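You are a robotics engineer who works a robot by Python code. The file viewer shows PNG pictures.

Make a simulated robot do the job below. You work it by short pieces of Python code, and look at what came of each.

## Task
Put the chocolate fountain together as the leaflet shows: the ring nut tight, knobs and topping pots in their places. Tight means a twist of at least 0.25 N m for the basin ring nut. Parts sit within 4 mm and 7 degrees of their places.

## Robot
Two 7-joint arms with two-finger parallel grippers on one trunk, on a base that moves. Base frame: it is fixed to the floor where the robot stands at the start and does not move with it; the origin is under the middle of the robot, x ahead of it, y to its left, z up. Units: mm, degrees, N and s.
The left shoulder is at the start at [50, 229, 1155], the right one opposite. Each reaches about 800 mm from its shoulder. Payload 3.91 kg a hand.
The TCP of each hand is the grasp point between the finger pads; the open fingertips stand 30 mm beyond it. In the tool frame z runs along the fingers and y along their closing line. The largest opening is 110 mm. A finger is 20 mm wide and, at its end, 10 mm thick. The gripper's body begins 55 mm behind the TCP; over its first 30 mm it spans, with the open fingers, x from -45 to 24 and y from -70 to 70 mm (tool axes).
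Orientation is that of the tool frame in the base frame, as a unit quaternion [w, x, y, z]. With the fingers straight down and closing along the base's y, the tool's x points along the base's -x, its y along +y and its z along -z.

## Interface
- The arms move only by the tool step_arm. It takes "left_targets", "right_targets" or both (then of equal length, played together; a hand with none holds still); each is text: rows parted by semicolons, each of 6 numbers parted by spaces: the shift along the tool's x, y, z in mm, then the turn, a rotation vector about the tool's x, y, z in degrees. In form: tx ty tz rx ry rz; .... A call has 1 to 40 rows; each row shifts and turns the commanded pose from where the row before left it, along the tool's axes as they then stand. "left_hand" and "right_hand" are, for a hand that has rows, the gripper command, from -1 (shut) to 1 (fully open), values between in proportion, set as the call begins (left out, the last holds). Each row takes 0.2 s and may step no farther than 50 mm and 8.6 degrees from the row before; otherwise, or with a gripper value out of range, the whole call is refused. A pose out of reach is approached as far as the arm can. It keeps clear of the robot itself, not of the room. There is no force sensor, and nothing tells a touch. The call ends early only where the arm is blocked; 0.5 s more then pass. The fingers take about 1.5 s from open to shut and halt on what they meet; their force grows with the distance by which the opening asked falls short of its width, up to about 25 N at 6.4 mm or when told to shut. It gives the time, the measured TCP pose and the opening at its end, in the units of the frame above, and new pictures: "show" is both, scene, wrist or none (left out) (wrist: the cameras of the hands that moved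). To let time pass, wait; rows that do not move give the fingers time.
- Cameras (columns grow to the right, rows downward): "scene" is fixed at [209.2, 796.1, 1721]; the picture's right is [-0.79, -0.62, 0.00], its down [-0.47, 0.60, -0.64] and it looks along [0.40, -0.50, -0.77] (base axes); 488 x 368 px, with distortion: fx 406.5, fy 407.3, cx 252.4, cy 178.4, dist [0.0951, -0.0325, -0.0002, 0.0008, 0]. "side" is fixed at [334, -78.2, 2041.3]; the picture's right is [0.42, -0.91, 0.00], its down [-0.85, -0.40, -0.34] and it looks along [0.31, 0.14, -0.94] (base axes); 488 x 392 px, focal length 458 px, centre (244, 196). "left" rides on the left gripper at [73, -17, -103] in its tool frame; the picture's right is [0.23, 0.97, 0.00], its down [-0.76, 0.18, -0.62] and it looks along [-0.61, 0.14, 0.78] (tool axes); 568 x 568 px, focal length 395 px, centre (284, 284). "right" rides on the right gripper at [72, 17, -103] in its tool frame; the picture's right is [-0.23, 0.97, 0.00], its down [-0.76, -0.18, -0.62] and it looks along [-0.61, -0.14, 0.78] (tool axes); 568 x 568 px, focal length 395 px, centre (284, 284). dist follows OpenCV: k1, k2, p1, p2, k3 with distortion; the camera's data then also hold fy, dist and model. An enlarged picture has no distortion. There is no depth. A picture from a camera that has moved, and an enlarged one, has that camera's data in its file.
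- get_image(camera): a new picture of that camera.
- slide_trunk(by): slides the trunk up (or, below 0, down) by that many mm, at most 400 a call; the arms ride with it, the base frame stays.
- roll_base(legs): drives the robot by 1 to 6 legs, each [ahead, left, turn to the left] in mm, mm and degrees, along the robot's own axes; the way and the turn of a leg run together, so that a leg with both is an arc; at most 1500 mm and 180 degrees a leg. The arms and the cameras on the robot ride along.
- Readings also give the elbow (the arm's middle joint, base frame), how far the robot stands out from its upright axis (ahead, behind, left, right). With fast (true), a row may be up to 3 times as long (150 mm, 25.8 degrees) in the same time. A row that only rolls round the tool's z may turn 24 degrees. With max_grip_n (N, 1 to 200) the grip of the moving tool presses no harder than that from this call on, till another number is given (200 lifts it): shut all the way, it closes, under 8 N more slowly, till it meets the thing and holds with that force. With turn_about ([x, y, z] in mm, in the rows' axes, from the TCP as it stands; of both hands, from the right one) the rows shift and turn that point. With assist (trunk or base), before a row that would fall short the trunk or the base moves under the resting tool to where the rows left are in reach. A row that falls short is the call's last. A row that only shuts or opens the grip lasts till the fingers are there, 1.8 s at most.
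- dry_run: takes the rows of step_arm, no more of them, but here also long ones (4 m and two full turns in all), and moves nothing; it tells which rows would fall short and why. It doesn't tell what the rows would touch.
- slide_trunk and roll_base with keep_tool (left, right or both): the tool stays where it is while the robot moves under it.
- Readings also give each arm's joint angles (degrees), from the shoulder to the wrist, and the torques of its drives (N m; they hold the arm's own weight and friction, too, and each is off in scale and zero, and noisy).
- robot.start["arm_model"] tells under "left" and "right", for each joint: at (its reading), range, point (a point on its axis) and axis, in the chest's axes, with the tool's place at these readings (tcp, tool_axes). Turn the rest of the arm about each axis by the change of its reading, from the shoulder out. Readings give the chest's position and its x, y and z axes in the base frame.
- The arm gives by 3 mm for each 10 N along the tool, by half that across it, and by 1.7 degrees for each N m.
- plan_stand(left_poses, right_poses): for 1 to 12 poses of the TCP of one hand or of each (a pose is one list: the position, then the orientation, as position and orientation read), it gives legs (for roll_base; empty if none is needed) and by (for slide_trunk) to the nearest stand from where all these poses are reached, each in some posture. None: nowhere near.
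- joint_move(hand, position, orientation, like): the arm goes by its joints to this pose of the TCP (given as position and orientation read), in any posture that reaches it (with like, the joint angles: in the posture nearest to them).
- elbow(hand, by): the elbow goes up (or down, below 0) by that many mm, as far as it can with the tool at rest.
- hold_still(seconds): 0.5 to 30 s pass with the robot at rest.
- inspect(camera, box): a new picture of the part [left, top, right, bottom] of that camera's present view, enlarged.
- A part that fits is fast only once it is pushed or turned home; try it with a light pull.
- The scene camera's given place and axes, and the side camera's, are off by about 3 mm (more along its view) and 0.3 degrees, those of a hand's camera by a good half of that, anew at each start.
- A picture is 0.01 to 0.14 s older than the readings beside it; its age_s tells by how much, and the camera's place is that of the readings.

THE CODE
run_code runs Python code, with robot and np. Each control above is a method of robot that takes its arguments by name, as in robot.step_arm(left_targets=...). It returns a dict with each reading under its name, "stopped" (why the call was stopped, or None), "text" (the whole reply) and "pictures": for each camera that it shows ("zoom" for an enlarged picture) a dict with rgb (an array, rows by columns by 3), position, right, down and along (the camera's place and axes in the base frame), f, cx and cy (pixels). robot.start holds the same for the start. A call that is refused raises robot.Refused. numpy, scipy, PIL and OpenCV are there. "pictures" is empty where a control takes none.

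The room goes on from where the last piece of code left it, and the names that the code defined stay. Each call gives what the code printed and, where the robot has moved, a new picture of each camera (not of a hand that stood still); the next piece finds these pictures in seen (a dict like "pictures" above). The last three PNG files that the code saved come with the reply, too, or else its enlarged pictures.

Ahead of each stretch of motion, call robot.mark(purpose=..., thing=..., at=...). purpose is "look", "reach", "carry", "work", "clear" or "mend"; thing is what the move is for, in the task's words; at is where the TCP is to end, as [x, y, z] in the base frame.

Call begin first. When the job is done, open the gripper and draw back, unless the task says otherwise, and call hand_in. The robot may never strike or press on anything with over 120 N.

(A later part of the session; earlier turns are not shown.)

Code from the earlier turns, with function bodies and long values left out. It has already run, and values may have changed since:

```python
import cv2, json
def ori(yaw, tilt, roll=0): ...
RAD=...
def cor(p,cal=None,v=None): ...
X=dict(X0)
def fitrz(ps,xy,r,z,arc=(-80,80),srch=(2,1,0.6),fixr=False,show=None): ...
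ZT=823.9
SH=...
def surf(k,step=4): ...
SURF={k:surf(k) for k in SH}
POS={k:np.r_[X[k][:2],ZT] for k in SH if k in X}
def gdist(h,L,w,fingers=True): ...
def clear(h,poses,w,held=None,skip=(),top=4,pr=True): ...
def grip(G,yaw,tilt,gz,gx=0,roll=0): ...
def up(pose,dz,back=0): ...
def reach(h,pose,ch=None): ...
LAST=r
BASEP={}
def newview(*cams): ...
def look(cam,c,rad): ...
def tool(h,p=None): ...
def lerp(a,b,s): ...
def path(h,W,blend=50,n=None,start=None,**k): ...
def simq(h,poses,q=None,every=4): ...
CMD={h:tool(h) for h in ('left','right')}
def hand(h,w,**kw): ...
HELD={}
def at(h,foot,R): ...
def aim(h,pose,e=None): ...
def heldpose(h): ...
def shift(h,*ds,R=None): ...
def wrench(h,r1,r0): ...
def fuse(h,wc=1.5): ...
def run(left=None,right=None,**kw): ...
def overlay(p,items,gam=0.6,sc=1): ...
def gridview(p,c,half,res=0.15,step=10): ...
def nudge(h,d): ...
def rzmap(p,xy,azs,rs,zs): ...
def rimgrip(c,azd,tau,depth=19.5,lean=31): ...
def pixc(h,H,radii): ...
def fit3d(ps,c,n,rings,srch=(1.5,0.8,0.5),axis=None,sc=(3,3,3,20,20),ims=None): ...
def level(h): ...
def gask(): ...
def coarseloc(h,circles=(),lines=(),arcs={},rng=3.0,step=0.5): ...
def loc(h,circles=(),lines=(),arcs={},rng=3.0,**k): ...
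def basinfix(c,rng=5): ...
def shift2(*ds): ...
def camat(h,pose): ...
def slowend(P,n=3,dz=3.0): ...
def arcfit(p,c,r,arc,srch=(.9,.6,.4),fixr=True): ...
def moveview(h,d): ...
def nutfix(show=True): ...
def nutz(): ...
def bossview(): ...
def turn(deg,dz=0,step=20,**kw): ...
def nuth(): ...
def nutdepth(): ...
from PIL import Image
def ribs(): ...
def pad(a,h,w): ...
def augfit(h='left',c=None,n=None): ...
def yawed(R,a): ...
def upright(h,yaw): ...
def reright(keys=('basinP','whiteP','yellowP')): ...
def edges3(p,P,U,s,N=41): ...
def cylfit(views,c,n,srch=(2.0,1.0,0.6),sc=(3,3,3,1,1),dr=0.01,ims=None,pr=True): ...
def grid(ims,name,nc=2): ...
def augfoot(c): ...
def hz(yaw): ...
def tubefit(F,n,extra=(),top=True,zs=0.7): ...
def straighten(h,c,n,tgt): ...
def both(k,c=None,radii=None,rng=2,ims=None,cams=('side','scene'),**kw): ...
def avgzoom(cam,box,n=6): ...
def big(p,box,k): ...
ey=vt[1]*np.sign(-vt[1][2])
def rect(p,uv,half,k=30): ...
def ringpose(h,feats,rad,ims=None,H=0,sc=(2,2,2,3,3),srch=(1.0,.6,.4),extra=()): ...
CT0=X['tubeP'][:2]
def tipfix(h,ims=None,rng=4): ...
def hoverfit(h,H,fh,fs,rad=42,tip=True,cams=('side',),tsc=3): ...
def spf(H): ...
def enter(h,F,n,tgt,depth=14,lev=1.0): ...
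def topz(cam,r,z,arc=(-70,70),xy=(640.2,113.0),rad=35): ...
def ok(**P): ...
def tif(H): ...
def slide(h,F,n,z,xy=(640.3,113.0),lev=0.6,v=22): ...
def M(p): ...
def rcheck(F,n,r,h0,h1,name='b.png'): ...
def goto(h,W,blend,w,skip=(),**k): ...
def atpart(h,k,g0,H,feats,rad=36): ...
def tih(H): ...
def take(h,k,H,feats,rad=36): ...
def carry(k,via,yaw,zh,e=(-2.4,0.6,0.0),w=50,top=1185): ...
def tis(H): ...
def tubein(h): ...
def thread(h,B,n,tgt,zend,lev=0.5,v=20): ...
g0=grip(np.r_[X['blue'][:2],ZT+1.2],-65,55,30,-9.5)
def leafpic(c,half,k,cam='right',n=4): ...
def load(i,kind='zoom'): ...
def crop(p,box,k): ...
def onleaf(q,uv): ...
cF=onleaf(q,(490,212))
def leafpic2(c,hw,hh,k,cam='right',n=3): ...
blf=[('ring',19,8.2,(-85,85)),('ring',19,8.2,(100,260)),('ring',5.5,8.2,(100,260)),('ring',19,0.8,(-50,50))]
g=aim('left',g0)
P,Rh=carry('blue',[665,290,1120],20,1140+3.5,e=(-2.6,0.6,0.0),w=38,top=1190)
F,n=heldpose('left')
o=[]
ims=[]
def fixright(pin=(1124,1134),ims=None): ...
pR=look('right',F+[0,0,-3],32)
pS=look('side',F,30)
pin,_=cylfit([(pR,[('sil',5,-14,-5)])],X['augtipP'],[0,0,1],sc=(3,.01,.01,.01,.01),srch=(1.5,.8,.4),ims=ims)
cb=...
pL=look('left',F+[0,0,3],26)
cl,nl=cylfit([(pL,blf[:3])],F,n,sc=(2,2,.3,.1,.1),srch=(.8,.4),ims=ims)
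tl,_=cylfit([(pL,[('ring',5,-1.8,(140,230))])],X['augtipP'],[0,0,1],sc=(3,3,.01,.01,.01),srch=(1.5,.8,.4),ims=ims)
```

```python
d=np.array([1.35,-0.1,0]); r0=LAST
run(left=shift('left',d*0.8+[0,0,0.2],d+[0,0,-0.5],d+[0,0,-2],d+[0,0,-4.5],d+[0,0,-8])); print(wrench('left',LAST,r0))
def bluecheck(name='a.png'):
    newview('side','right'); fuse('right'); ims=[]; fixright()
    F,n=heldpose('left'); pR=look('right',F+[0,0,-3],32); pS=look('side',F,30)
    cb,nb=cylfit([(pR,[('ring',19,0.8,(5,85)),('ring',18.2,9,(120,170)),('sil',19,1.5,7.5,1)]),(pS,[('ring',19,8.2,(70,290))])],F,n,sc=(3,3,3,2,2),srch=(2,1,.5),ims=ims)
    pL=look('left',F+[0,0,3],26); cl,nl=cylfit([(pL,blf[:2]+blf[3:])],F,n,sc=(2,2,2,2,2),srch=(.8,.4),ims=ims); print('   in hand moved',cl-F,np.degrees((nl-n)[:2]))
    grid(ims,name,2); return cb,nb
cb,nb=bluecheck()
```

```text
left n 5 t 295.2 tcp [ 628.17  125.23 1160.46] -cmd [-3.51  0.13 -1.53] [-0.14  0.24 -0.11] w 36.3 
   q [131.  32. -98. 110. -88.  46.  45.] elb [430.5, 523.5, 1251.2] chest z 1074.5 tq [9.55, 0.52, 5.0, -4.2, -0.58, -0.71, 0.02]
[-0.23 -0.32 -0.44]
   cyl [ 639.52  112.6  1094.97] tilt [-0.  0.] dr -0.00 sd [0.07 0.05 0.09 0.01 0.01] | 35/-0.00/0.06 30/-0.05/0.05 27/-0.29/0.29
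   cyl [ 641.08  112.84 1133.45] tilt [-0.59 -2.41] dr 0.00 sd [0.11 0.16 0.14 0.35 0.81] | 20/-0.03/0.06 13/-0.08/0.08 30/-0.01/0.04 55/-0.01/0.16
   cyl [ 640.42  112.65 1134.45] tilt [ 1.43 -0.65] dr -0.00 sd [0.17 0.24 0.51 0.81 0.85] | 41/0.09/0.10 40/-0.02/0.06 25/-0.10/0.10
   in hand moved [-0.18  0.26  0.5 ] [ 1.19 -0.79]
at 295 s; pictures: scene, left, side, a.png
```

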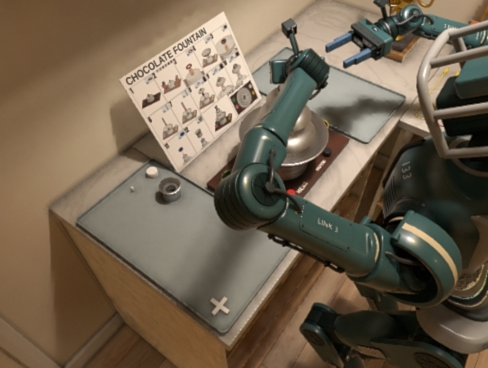

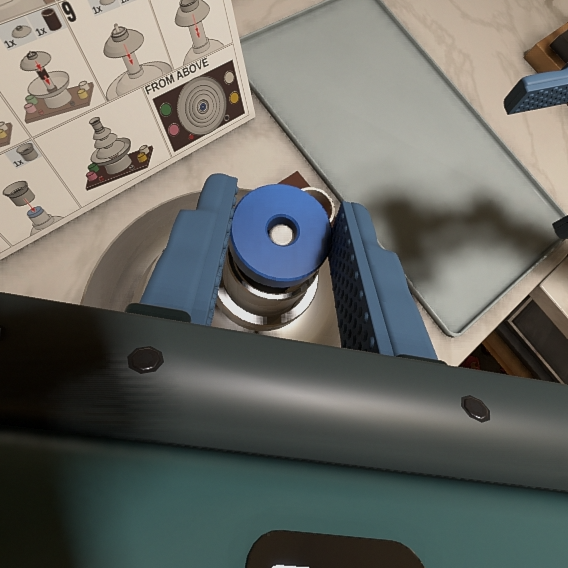

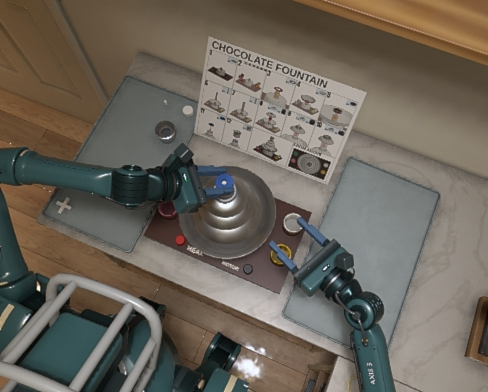

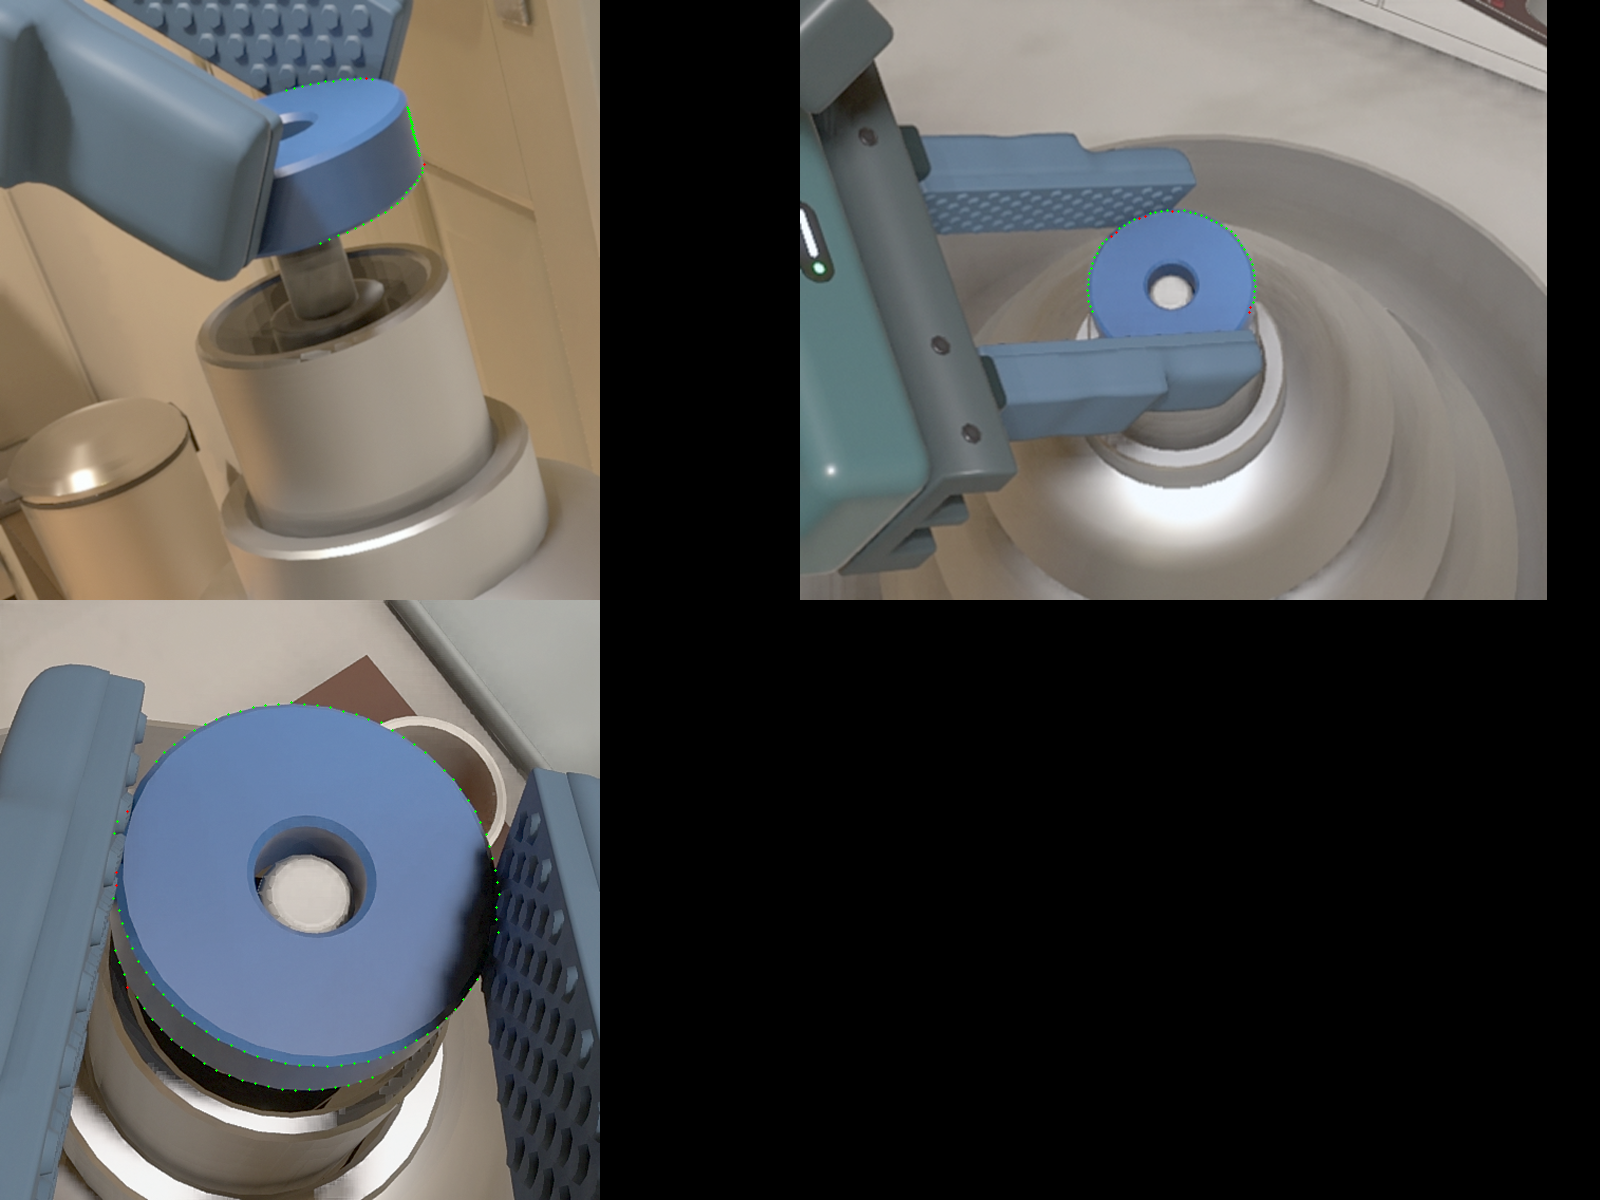

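```python
r0=LAST
run(left=shift('left',*[[-0.15,0,-z] for z in (3,7,10.5,13,15)])); print(wrench('left',LAST,r0))
cb,nb=bluecheck()
Image.fromarray(overlay(look('right',np.r_[640,113,1124],28),[],sc=1.5)).save('b.png')
```

```text
left n 5 t 296.3 tcp [ 628.23  125.43 1148.11] -cmd [-3.3   0.33  1.12] [-0.31 -0.06 -0.2 ] w 36.7 
   q [130.  32. -99. 112. -91.  45.  47.] elb [433.8, 525.7, 1246.5] chest z 1074.6 tq [7.2, -0.4, 3.3, -2.48, 0.18, -0.26, 0.05]
[1.98 0.05 5.44]
   cyl [ 640.21  112.6  1095.26] tilt [ 0. -0.] dr -0.00 sd [0.07 0.05 0.09 0.01 0.01] | 35/0.01/0.03 30/-0.03/0.04 10/-0.26/0.26
   cyl [ 640.42  112.84 1122.78] tilt [-1.11 -3.  ] dr -0.00 sd [0.12 0.16 0.17 0.44 0.9 ] | 19/-0.01/0.05 13/-0.13/0.14 30/-0.02/0.03 34/-0.06/0.26
   cyl [ 640.59  112.73 1122.33] tilt [ 0.32 -0.4 ] dr 0.00 sd [0.17 0.23 0.49 0.74 0.85] | 38/0.06/0.07 38/-0.01/0.06 24/-0.06/0.07
   in hand moved [-0.19  0.23  0.63] [ 0.39 -0.7 ]
at 296 s; pictures: scene, left, side, a.png, b.png
```

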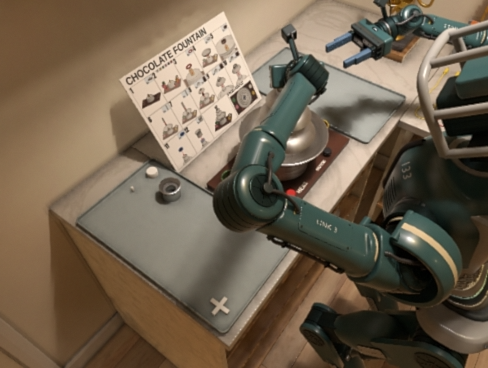

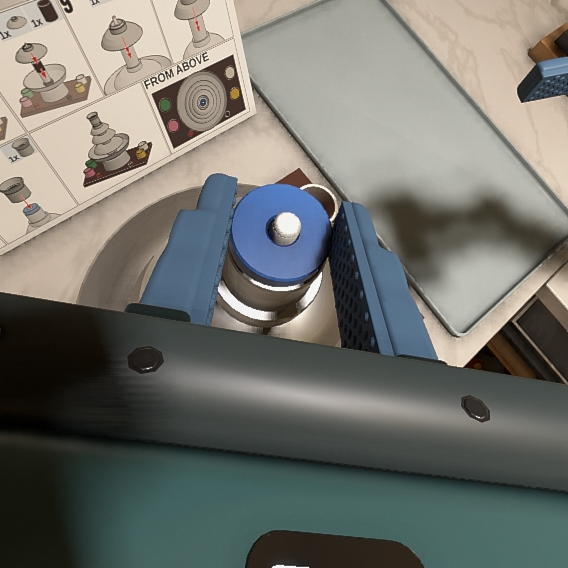

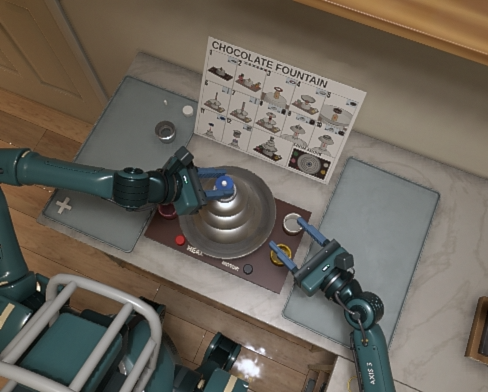

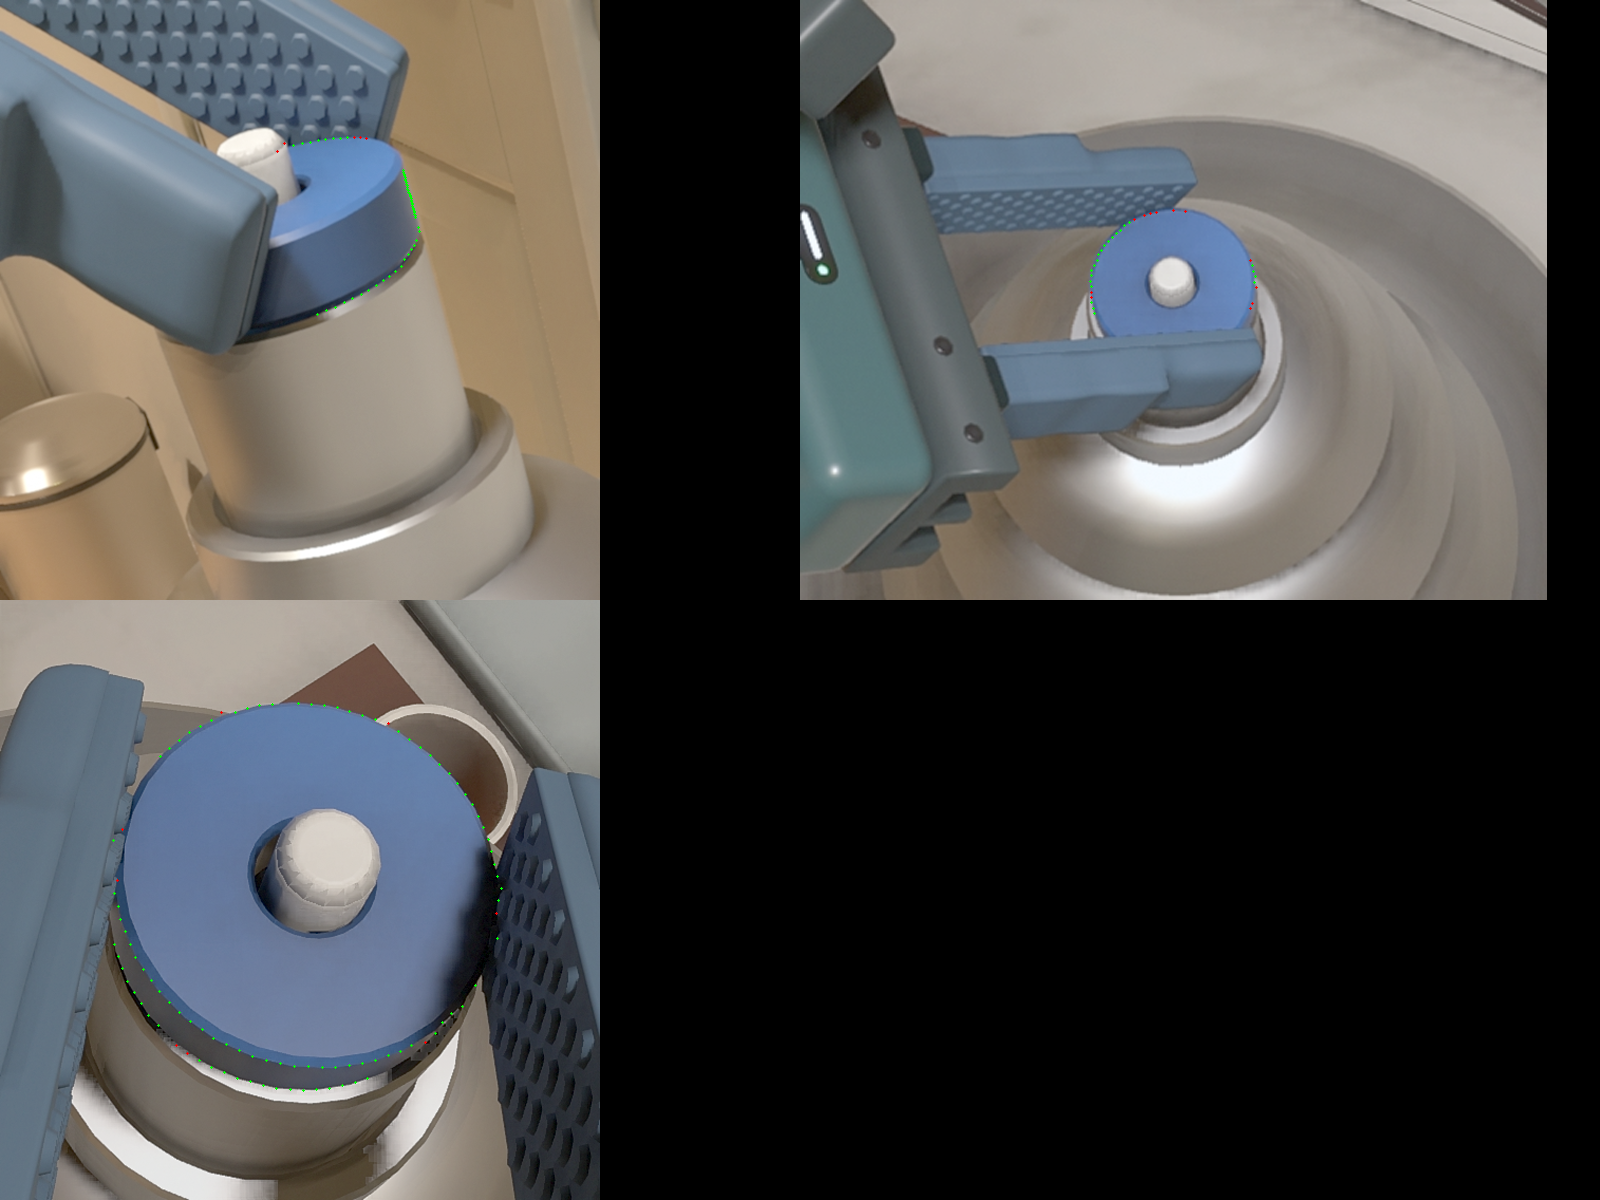

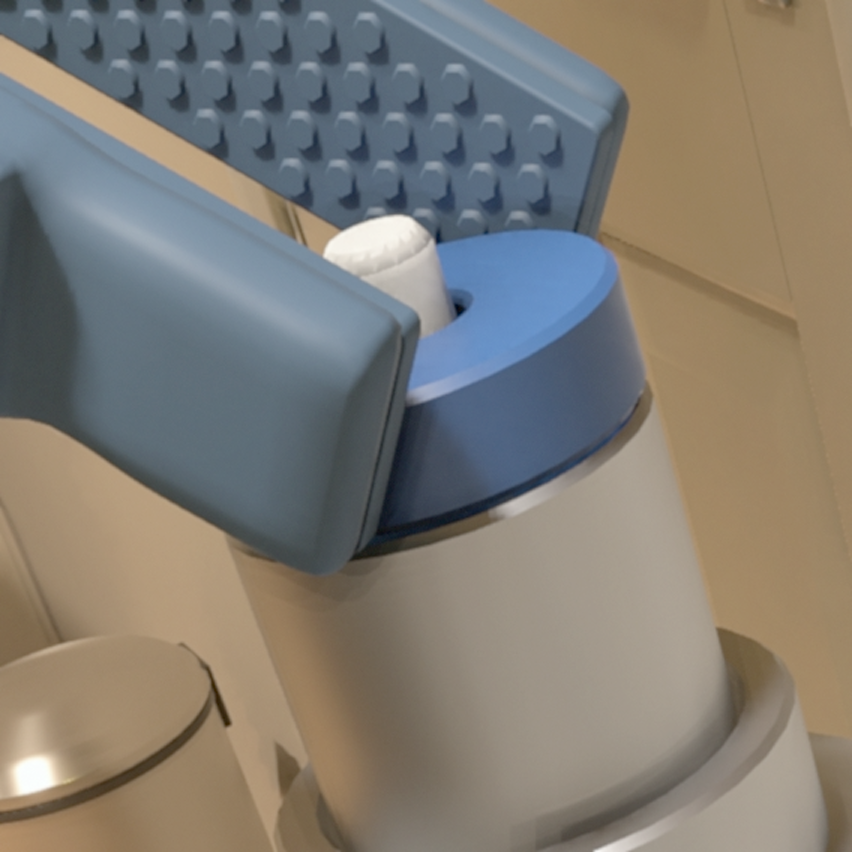

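```python
POS['blue']=np.r_[640.4,112.7,1122.2]
newview('side','scene'); xy=np.r_[809.1,395.95]
ps=[look(c,np.r_[xy,845],40) for c in ('side','scene')]
ims=[]; cc=both('crown',c=np.r_[xy,851],radii=[14.8],ims=ims,rng=3,pad=18)
print('rim',fitrz(ps,xy,29.8,865,arc=(100,260)),'rim near',fitrz(ps,xy,29.8,864,arc=(-70,70),srch=(1,.6)))
print('foot',fitrz(ps,xy,24.5,824,arc=(-60,60)),'floor out',fitrz(ps,xy,21,851,arc=(120,240)),'hole',fitrz(ps,xy,14.5,851,arc=(-70,70),srch=(1,.6)),'hole foot',fitrz(ps,xy,14,838,arc=(140,220),fixr=True,srch=(3,1.5,.6)))
c,nn=cylfit([(p,[('sil',24.5,3,18),('ring',24.5,0.8,(-60,60))]) for p in ps],np.r_[xy,ZT],[0,0,1],sc=(3,3,.01,.01,.01),dr=1,srch=(1.5,.8,.5))
o=[pad(overlay(p,[(np.r_[xy,ZT+.8],24.5),(np.r_[xy,ZT+28],24.5)],sc=1.0),400,490)[70:330,110:380] for p in ps]
Image.fromarray(cv2.resize(np.hstack(o),None,fx=3.3,fy=3.3,interpolation=cv2.INTER_CUBIC)).save('a.png')
q=cor(BASEP['right']); cK=onleaf(q,(421,178)); cT=cF-ey*27
Image.fromarray(np.hstack([leafpic(cK,14,360/14),leafpic(cT,14,360/14)])).save('b.png')
```

```text
crown side [809.47 396.26 851.  ] [14.8] 0.90
   crown scene [809.73 395.46 851.  ] [14.62] 0.72
   tri (array([809.1 , 395.89, 851.92]), array([0., 0.]))
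rim (np.float64(29.78), np.float64(865.12), 0.06) rim near (np.float64(29.82), np.float64(865.19), 0.16)
foot (np.float64(24.03), np.float64(822.25), 0.15) floor out (np.float64(21.07), np.float64(852.62), 0.13) hole (np.float64(14.1), np.float64(850.35), 0.14) hole foot (np.float64(14.0), np.float64(834.91), 0.14)
   cyl [808.76 395.83 823.31] tilt [-0.  0.] dr 0.16 sd [0.07 0.06 0.01 0.01 0.01] | 28/0.03/0.14 11/0.16/0.24 30/0.07/0.13 20/-0.18/0.28 30/-0.01/0.10 20/-0.10/0.17
at 296 s; pictures: a.png, b.png
```

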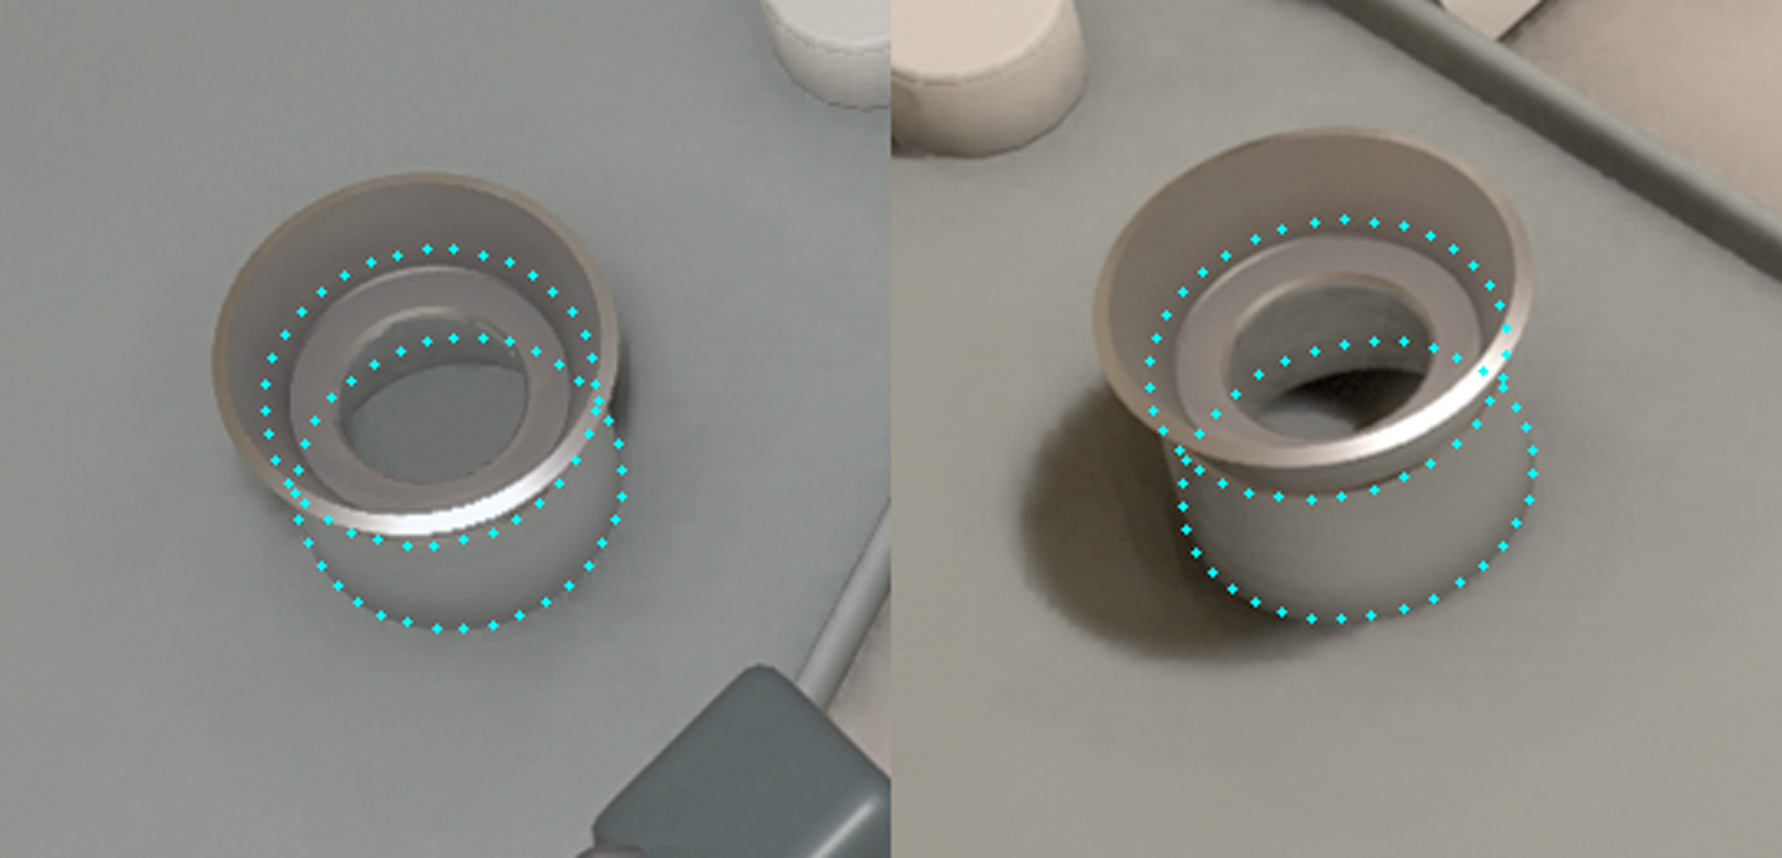

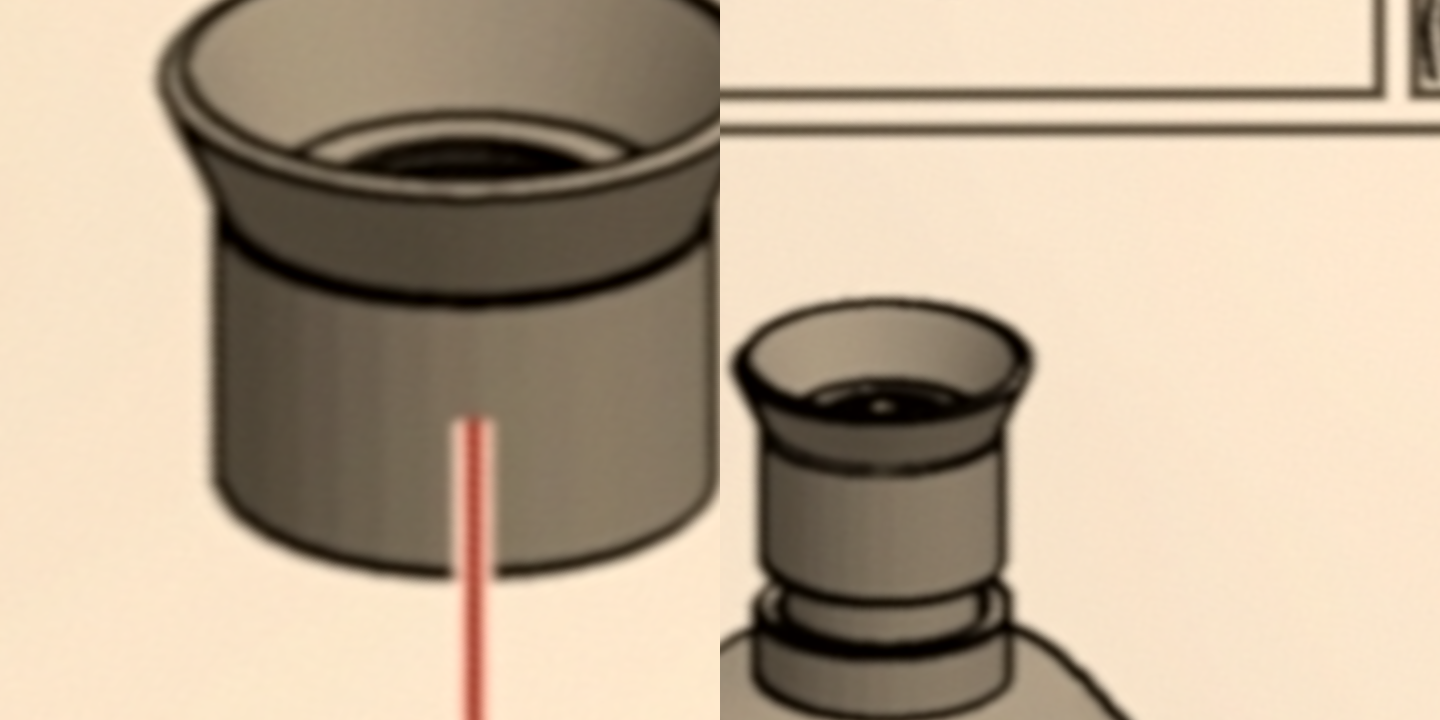

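```python
SH['crown']=[(24.5,0),(24.5,29),(30,42),(27,42)]; SURF['crown']=surf('crown',2); SURF['blue']=surf('blue'); POS['crown']=np.r_[809.0,395.9,ZT]; POS['tierS'][2]=1059.6
g0=grip(np.r_[POS['crown'][:2],ZT+3.2]-3*hz(-20),-20,60,30,-9.5)
clear('left',[g0],74); S=SURF['crown']; S=S[S[:,2]>30.5]+POS['crown']; print('flare to shut fingers',gdist('left',(S-g0[0])@g0[1],47.4),reach('left',g0))
g=aim('left',up(g0,0.5),np.array([-2.2,0.3,-1.8]))
L0=(CMD['left'][0]+[0,0,2.6],CMD['left'][1])
W=[(L0[0]-50*hz(-45)+[0,0,14],L0[1]),(np.r_[700,320,1050.],ori(-30,58)),up(g,75),up(g,2)]
P=path('left',W,blend=[22,80,45],a0=11,a1=4,start=L0)+[g]
clear('left',P,74,top=6); ok(left=[L0]+P); q=simq('left',P)
robot.mark(purpose='clear',thing='blue bearing',at=P[2][0].round(0).tolist())
run(left=[L0],quiet=True); hand('left',52,quiet=True); HELD.pop('left')
robot.mark(purpose='reach',thing='crown',at=g[0].round(0).tolist())
run(left=P,wl=74); newview('side','scene','right')
X['crown']=np.r_[809.05,395.9,865.2]; RAD['crown']=[29.8]
p=look('left',X['crown']-[0,0,18],42); Image.fromarray(overlay(p,[(X['crown'],29.8),(POS['crown']+[0,0,.8],24.5),(POS['crown']+[0,0,28.6],14.8)],sc=1.6)).save('b.png')
ims=[]; c=both('blue',c=np.r_[640.4,112.7,1130.4],radii=[19.0],ims=ims,rng=2); grid([pad(i,380,380) for i in ims],'m.png',2)
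```

```text
clear left tray 2.8 @0; crown 12.4 tip-@0; plate 44.7 fing+@0; leaflet 56.1 tip+@0
flare to shut fingers (np.float64(1.044494888107029), 'tip-') 438.0
  clear left tray 5.1 @19; crown 6.5 tip+@15; blue 15.6 tip+@0; tube 15.9 tip+@0; auger 25.2 tip+@0; tierS 31.4 tip+@4
   left 21 rows ok, reach 331.0 439.0
    0 [130.  33. -99. 112. -90.  46.  46.] elb [ 430.  528. 1247.] 
    4 [ 129.   50. -104.  122.  -97.   45.   45.] elb [ 393.  599. 1206.] 
    8 [ 116.   61. -113.  116. -116.   35.   45.] elb [ 376.  636. 1142.] 
    12 [ 101.   59. -113.  102. -134.   24.   55.] elb [ 395.  631. 1100.] 
    16 [  87.   58. -107.   97. -149.   21.   63.] elb [ 404.  627. 1059.] 
    19 [  84.   58. -105.   96. -152.   21.   64.] elb [ 404.  625. 1049.] 
left n 20 t 302.0 tcp [787.16 402.85 849.8 ] -cmd [-1.27 -1.04 -2.23] [-0.06  0.27 -0.62] w 74.1 
   q [  81.   57. -102.   95. -151.   20.   62.] elb [403.1, 625.3, 1045.7] chest z 1079.2 tq [11.64, 1.7, 5.79, 0.3, -0.17, -0.43, -0.04]
   blue side [ 641.58  112.94 1130.4 ] [19.02] 0.93
   blue scene [ 642.52  110.27 1130.4 ] [19.02] 0.93
   tri (array([ 641.  ,  112.56, 1132.34]), array([0.08, 0.08]))
at 302 s; pictures: scene, left, side, b.png, m.png
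```

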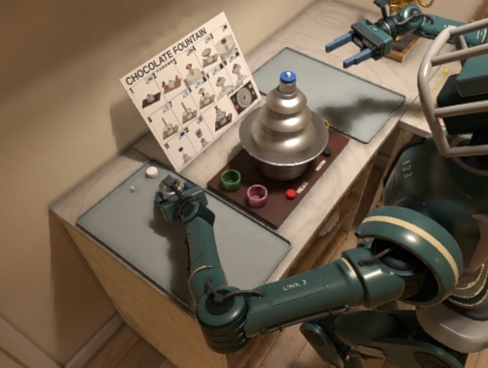

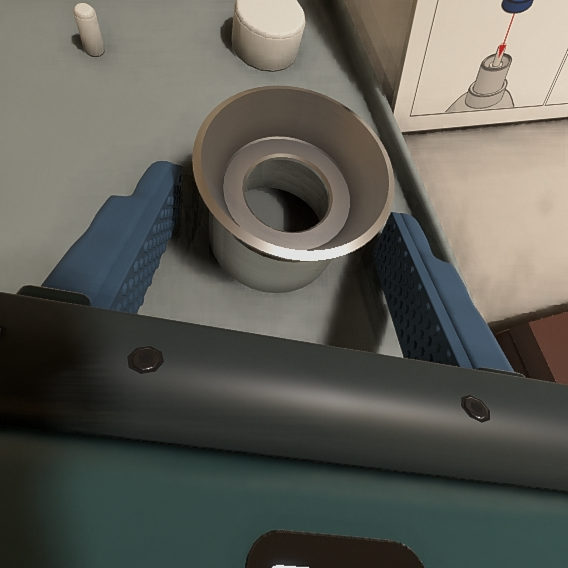

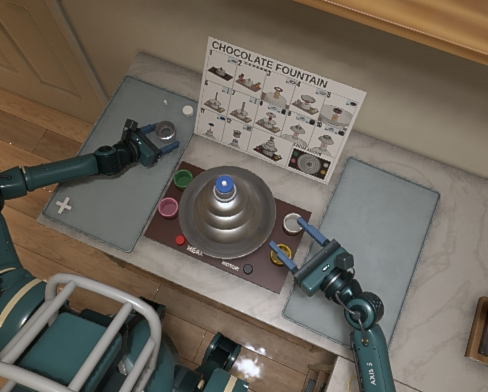

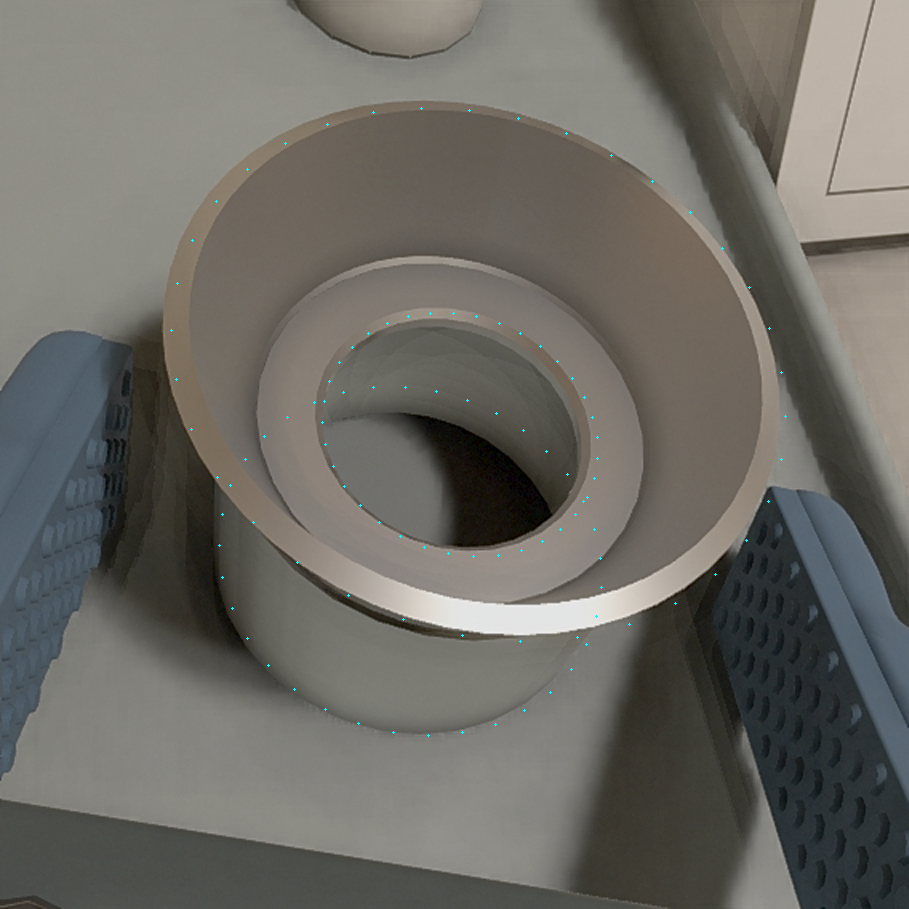

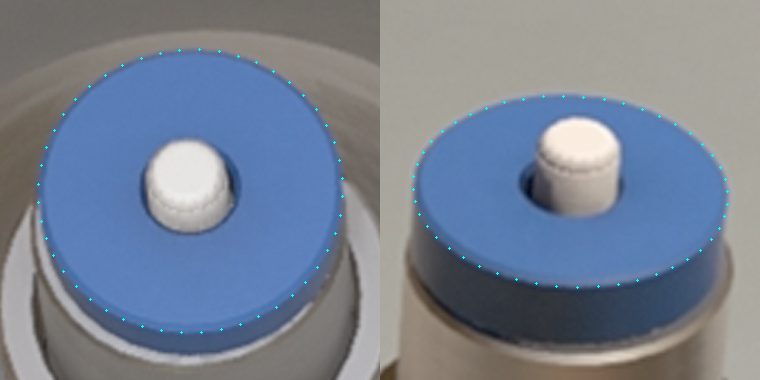

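```python
import inspect as I
ims=[]
pl=look('left',POS['crown']+[0,0,25],45)
pr_=look('right',[640,113,1124],28)
ps=look('side',[640,113,1128],28)
pc=look('scene',[640,113,1124],28)
grid([pad(overlay(p,[],sc=600/p['rgb'].shape[0]),600,800) for p in (pl,pr_,ps,pc)],'a.png')
print(POS['crown'],tool('left')[0],g0[0],CMD['left'][0])
```

```text
[809.   395.9  823.31] [787.16 402.85 849.8 ] [786.23 404.19 849.73] [788.43 403.89 852.03]
at 302 s; pictures: a.png
```

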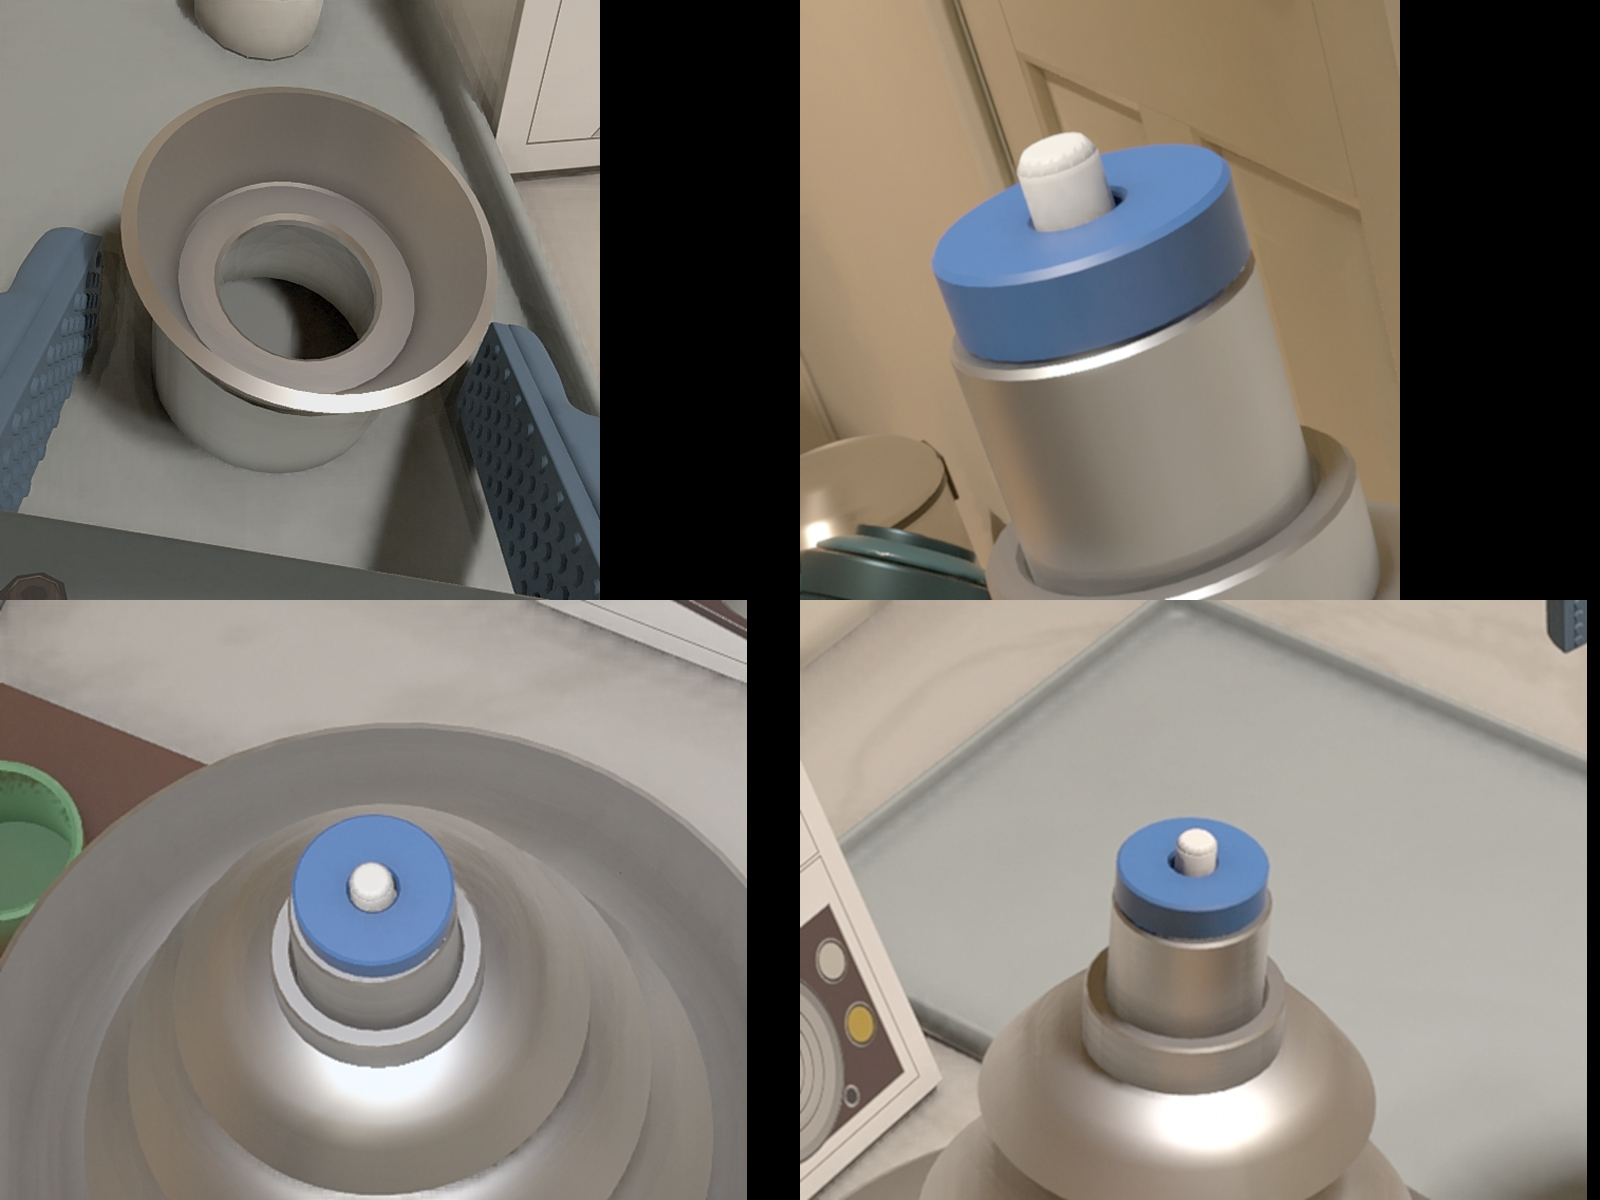

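```python
ims=[]
FC=[('ring',29.8,41.9,(100,260)),('ring',29.8,41.9,(-70,70)),('ring',14.8,28.6,(-180,180)),('ring',24.5,0.8,(-55,55))]
c,nn=cylfit([(look('left',POS['crown']+[0,0,25],45),FC)],POS['crown'],[0,0,1],sc=(2,2,2,.05,.05),srch=(1.2,.7,.4),ims=ims)
T=tool('left'); print('in tool',(c-T[0])@T[1],'wanted',(POS['crown']-g0[0])@g0[1])
fixright(ims=ims)
p=look('right',[640,113,1120],40)
cb,nb=cylfit([(p,[('ring',19,8.2,(100,260)),('ring',19,8.2,(-70,70)),('sil',19,1.5,7)])],[640.8,112.6,1123],[0,0,1],sc=(2,1,3,1,1),srch=(1.5,.7,.4),ims=ims)
ct,nt=cylfit([(p,[('ring',20,-0.8,(-70,70)),('sil',20,-20,-4)])],[640,112.6,1122.5],[0,0,1],sc=(2,.3,3,.5,.5),srch=(1.0,.5,.3),ims=ims)
grid(ims,'a.png')
```

```text
cyl [809.49 396.66 823.8 ] tilt [ 0.02 -0.01] dr -0.00 sd [0.12 0.09 0.16 0.05 0.05] | 40/-0.01/0.02 35/0.06/0.06 86/0.07/0.08 23/-0.13/0.16
in tool [-10.84  -2.14  33.03] wanted [-10.77  -0.    34.2 ]
   cyl [ 639.7   112.6  1096.26] tilt [ 0. -0.] dr -0.00 sd [0.07 0.05 0.09 0.01 0.01] | 35/-0.00/0.04 30/-0.04/0.05 11/-0.20/0.22
Traceback (most recent call last):
  File "code186", line 5, in <module>
    fixright(ims=ims)
    ~~~~~~~~^^^^^^^^^
  File "code178", line 4, in fixright
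    c,_=cylfit([(p,[('ring',25.2,0,(-70,70)),('sil',26,-11,-2)])],c0,[0,0,1],sc=(3,.05,3,.01,.01),srch=(1.5,.8,.4),ims=ims); moveview('right',c0-c)
                                                                                                                             ~~~~~~~~^^^^^^^^^^^^^^
  File "code77", line 3, in moveview
    b=BASEP[h]; VCAL[b['vid']]=VCAL[b['vid']]+np.r_[camR(b)@np.array(d),0,0,0]; ELAST[h]=tool(h)[0]-CMD[h][0]
                               ~~~~^^^^^^^^^^
KeyError: 'right228'
at 302 s; pictures: 1809_zoom.png, 1810_zoom.png
```

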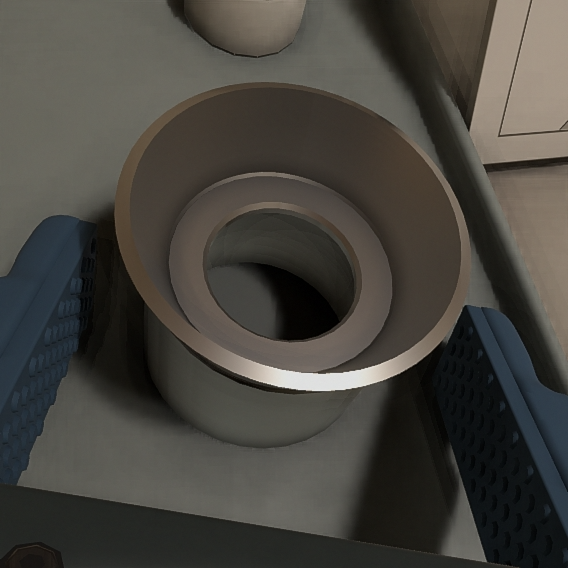

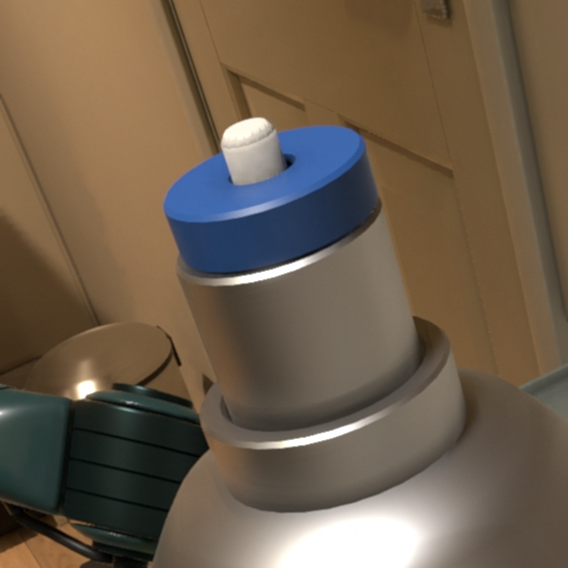

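```python
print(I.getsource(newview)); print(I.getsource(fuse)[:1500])
newview('right','side','scene')
ims=[]
try:
    fixright(ims=ims)
except Exception as e: print('err',e)
p=look('right',[640,113,1120],40)
c0,_=cylfit([(p,[('ring',25.2,0,(-70,70)),('sil',26,-11,-2)])],[639.5,112.6,1094.3],[0,0,1],sc=(3,.05,3,.01,.01),srch=(2.5,.8,.4),ims=ims)
dz=c0[2]-1094.3
cb,nb=cylfit([(p,[('ring',19,8.2,(100,260)),('ring',19,8.2,(-70,70)),('sil',19,1.5,7)])],[640.8,112.6,1123+dz],[0,0,1],sc=(2,1,3,1,1),srch=(1.5,.7,.4),ims=ims)
ct,nt=cylfit([(p,[('ring',20,-0.8,(-70,70)),('sil',20,-20,-4)])],[640,112.6,1122.5+dz],[0,0,1],sc=(2,.3,3,.5,.5),srch=(1.0,.5,.3),ims=ims)
grid(ims,'a.png')
```

```text
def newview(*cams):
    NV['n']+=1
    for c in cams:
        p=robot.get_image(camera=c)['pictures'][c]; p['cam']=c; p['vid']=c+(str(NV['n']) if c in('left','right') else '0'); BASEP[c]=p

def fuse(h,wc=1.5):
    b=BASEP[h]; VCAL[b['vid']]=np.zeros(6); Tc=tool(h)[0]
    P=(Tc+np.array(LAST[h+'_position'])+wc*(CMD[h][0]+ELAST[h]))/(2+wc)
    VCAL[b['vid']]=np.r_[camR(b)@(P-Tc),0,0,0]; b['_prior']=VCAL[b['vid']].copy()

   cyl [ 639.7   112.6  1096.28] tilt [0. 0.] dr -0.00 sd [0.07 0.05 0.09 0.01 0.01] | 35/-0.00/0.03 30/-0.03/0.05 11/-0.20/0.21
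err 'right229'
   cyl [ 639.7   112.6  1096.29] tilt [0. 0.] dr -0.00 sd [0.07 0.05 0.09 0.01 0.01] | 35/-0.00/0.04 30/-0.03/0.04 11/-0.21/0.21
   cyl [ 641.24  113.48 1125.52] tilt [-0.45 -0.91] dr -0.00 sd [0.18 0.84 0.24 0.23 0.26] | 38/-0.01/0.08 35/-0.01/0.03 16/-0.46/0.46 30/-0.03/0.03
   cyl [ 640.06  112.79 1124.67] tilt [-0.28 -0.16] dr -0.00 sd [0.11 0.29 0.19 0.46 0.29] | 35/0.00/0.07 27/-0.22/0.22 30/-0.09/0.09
at 302 s; pictures: a.png
```

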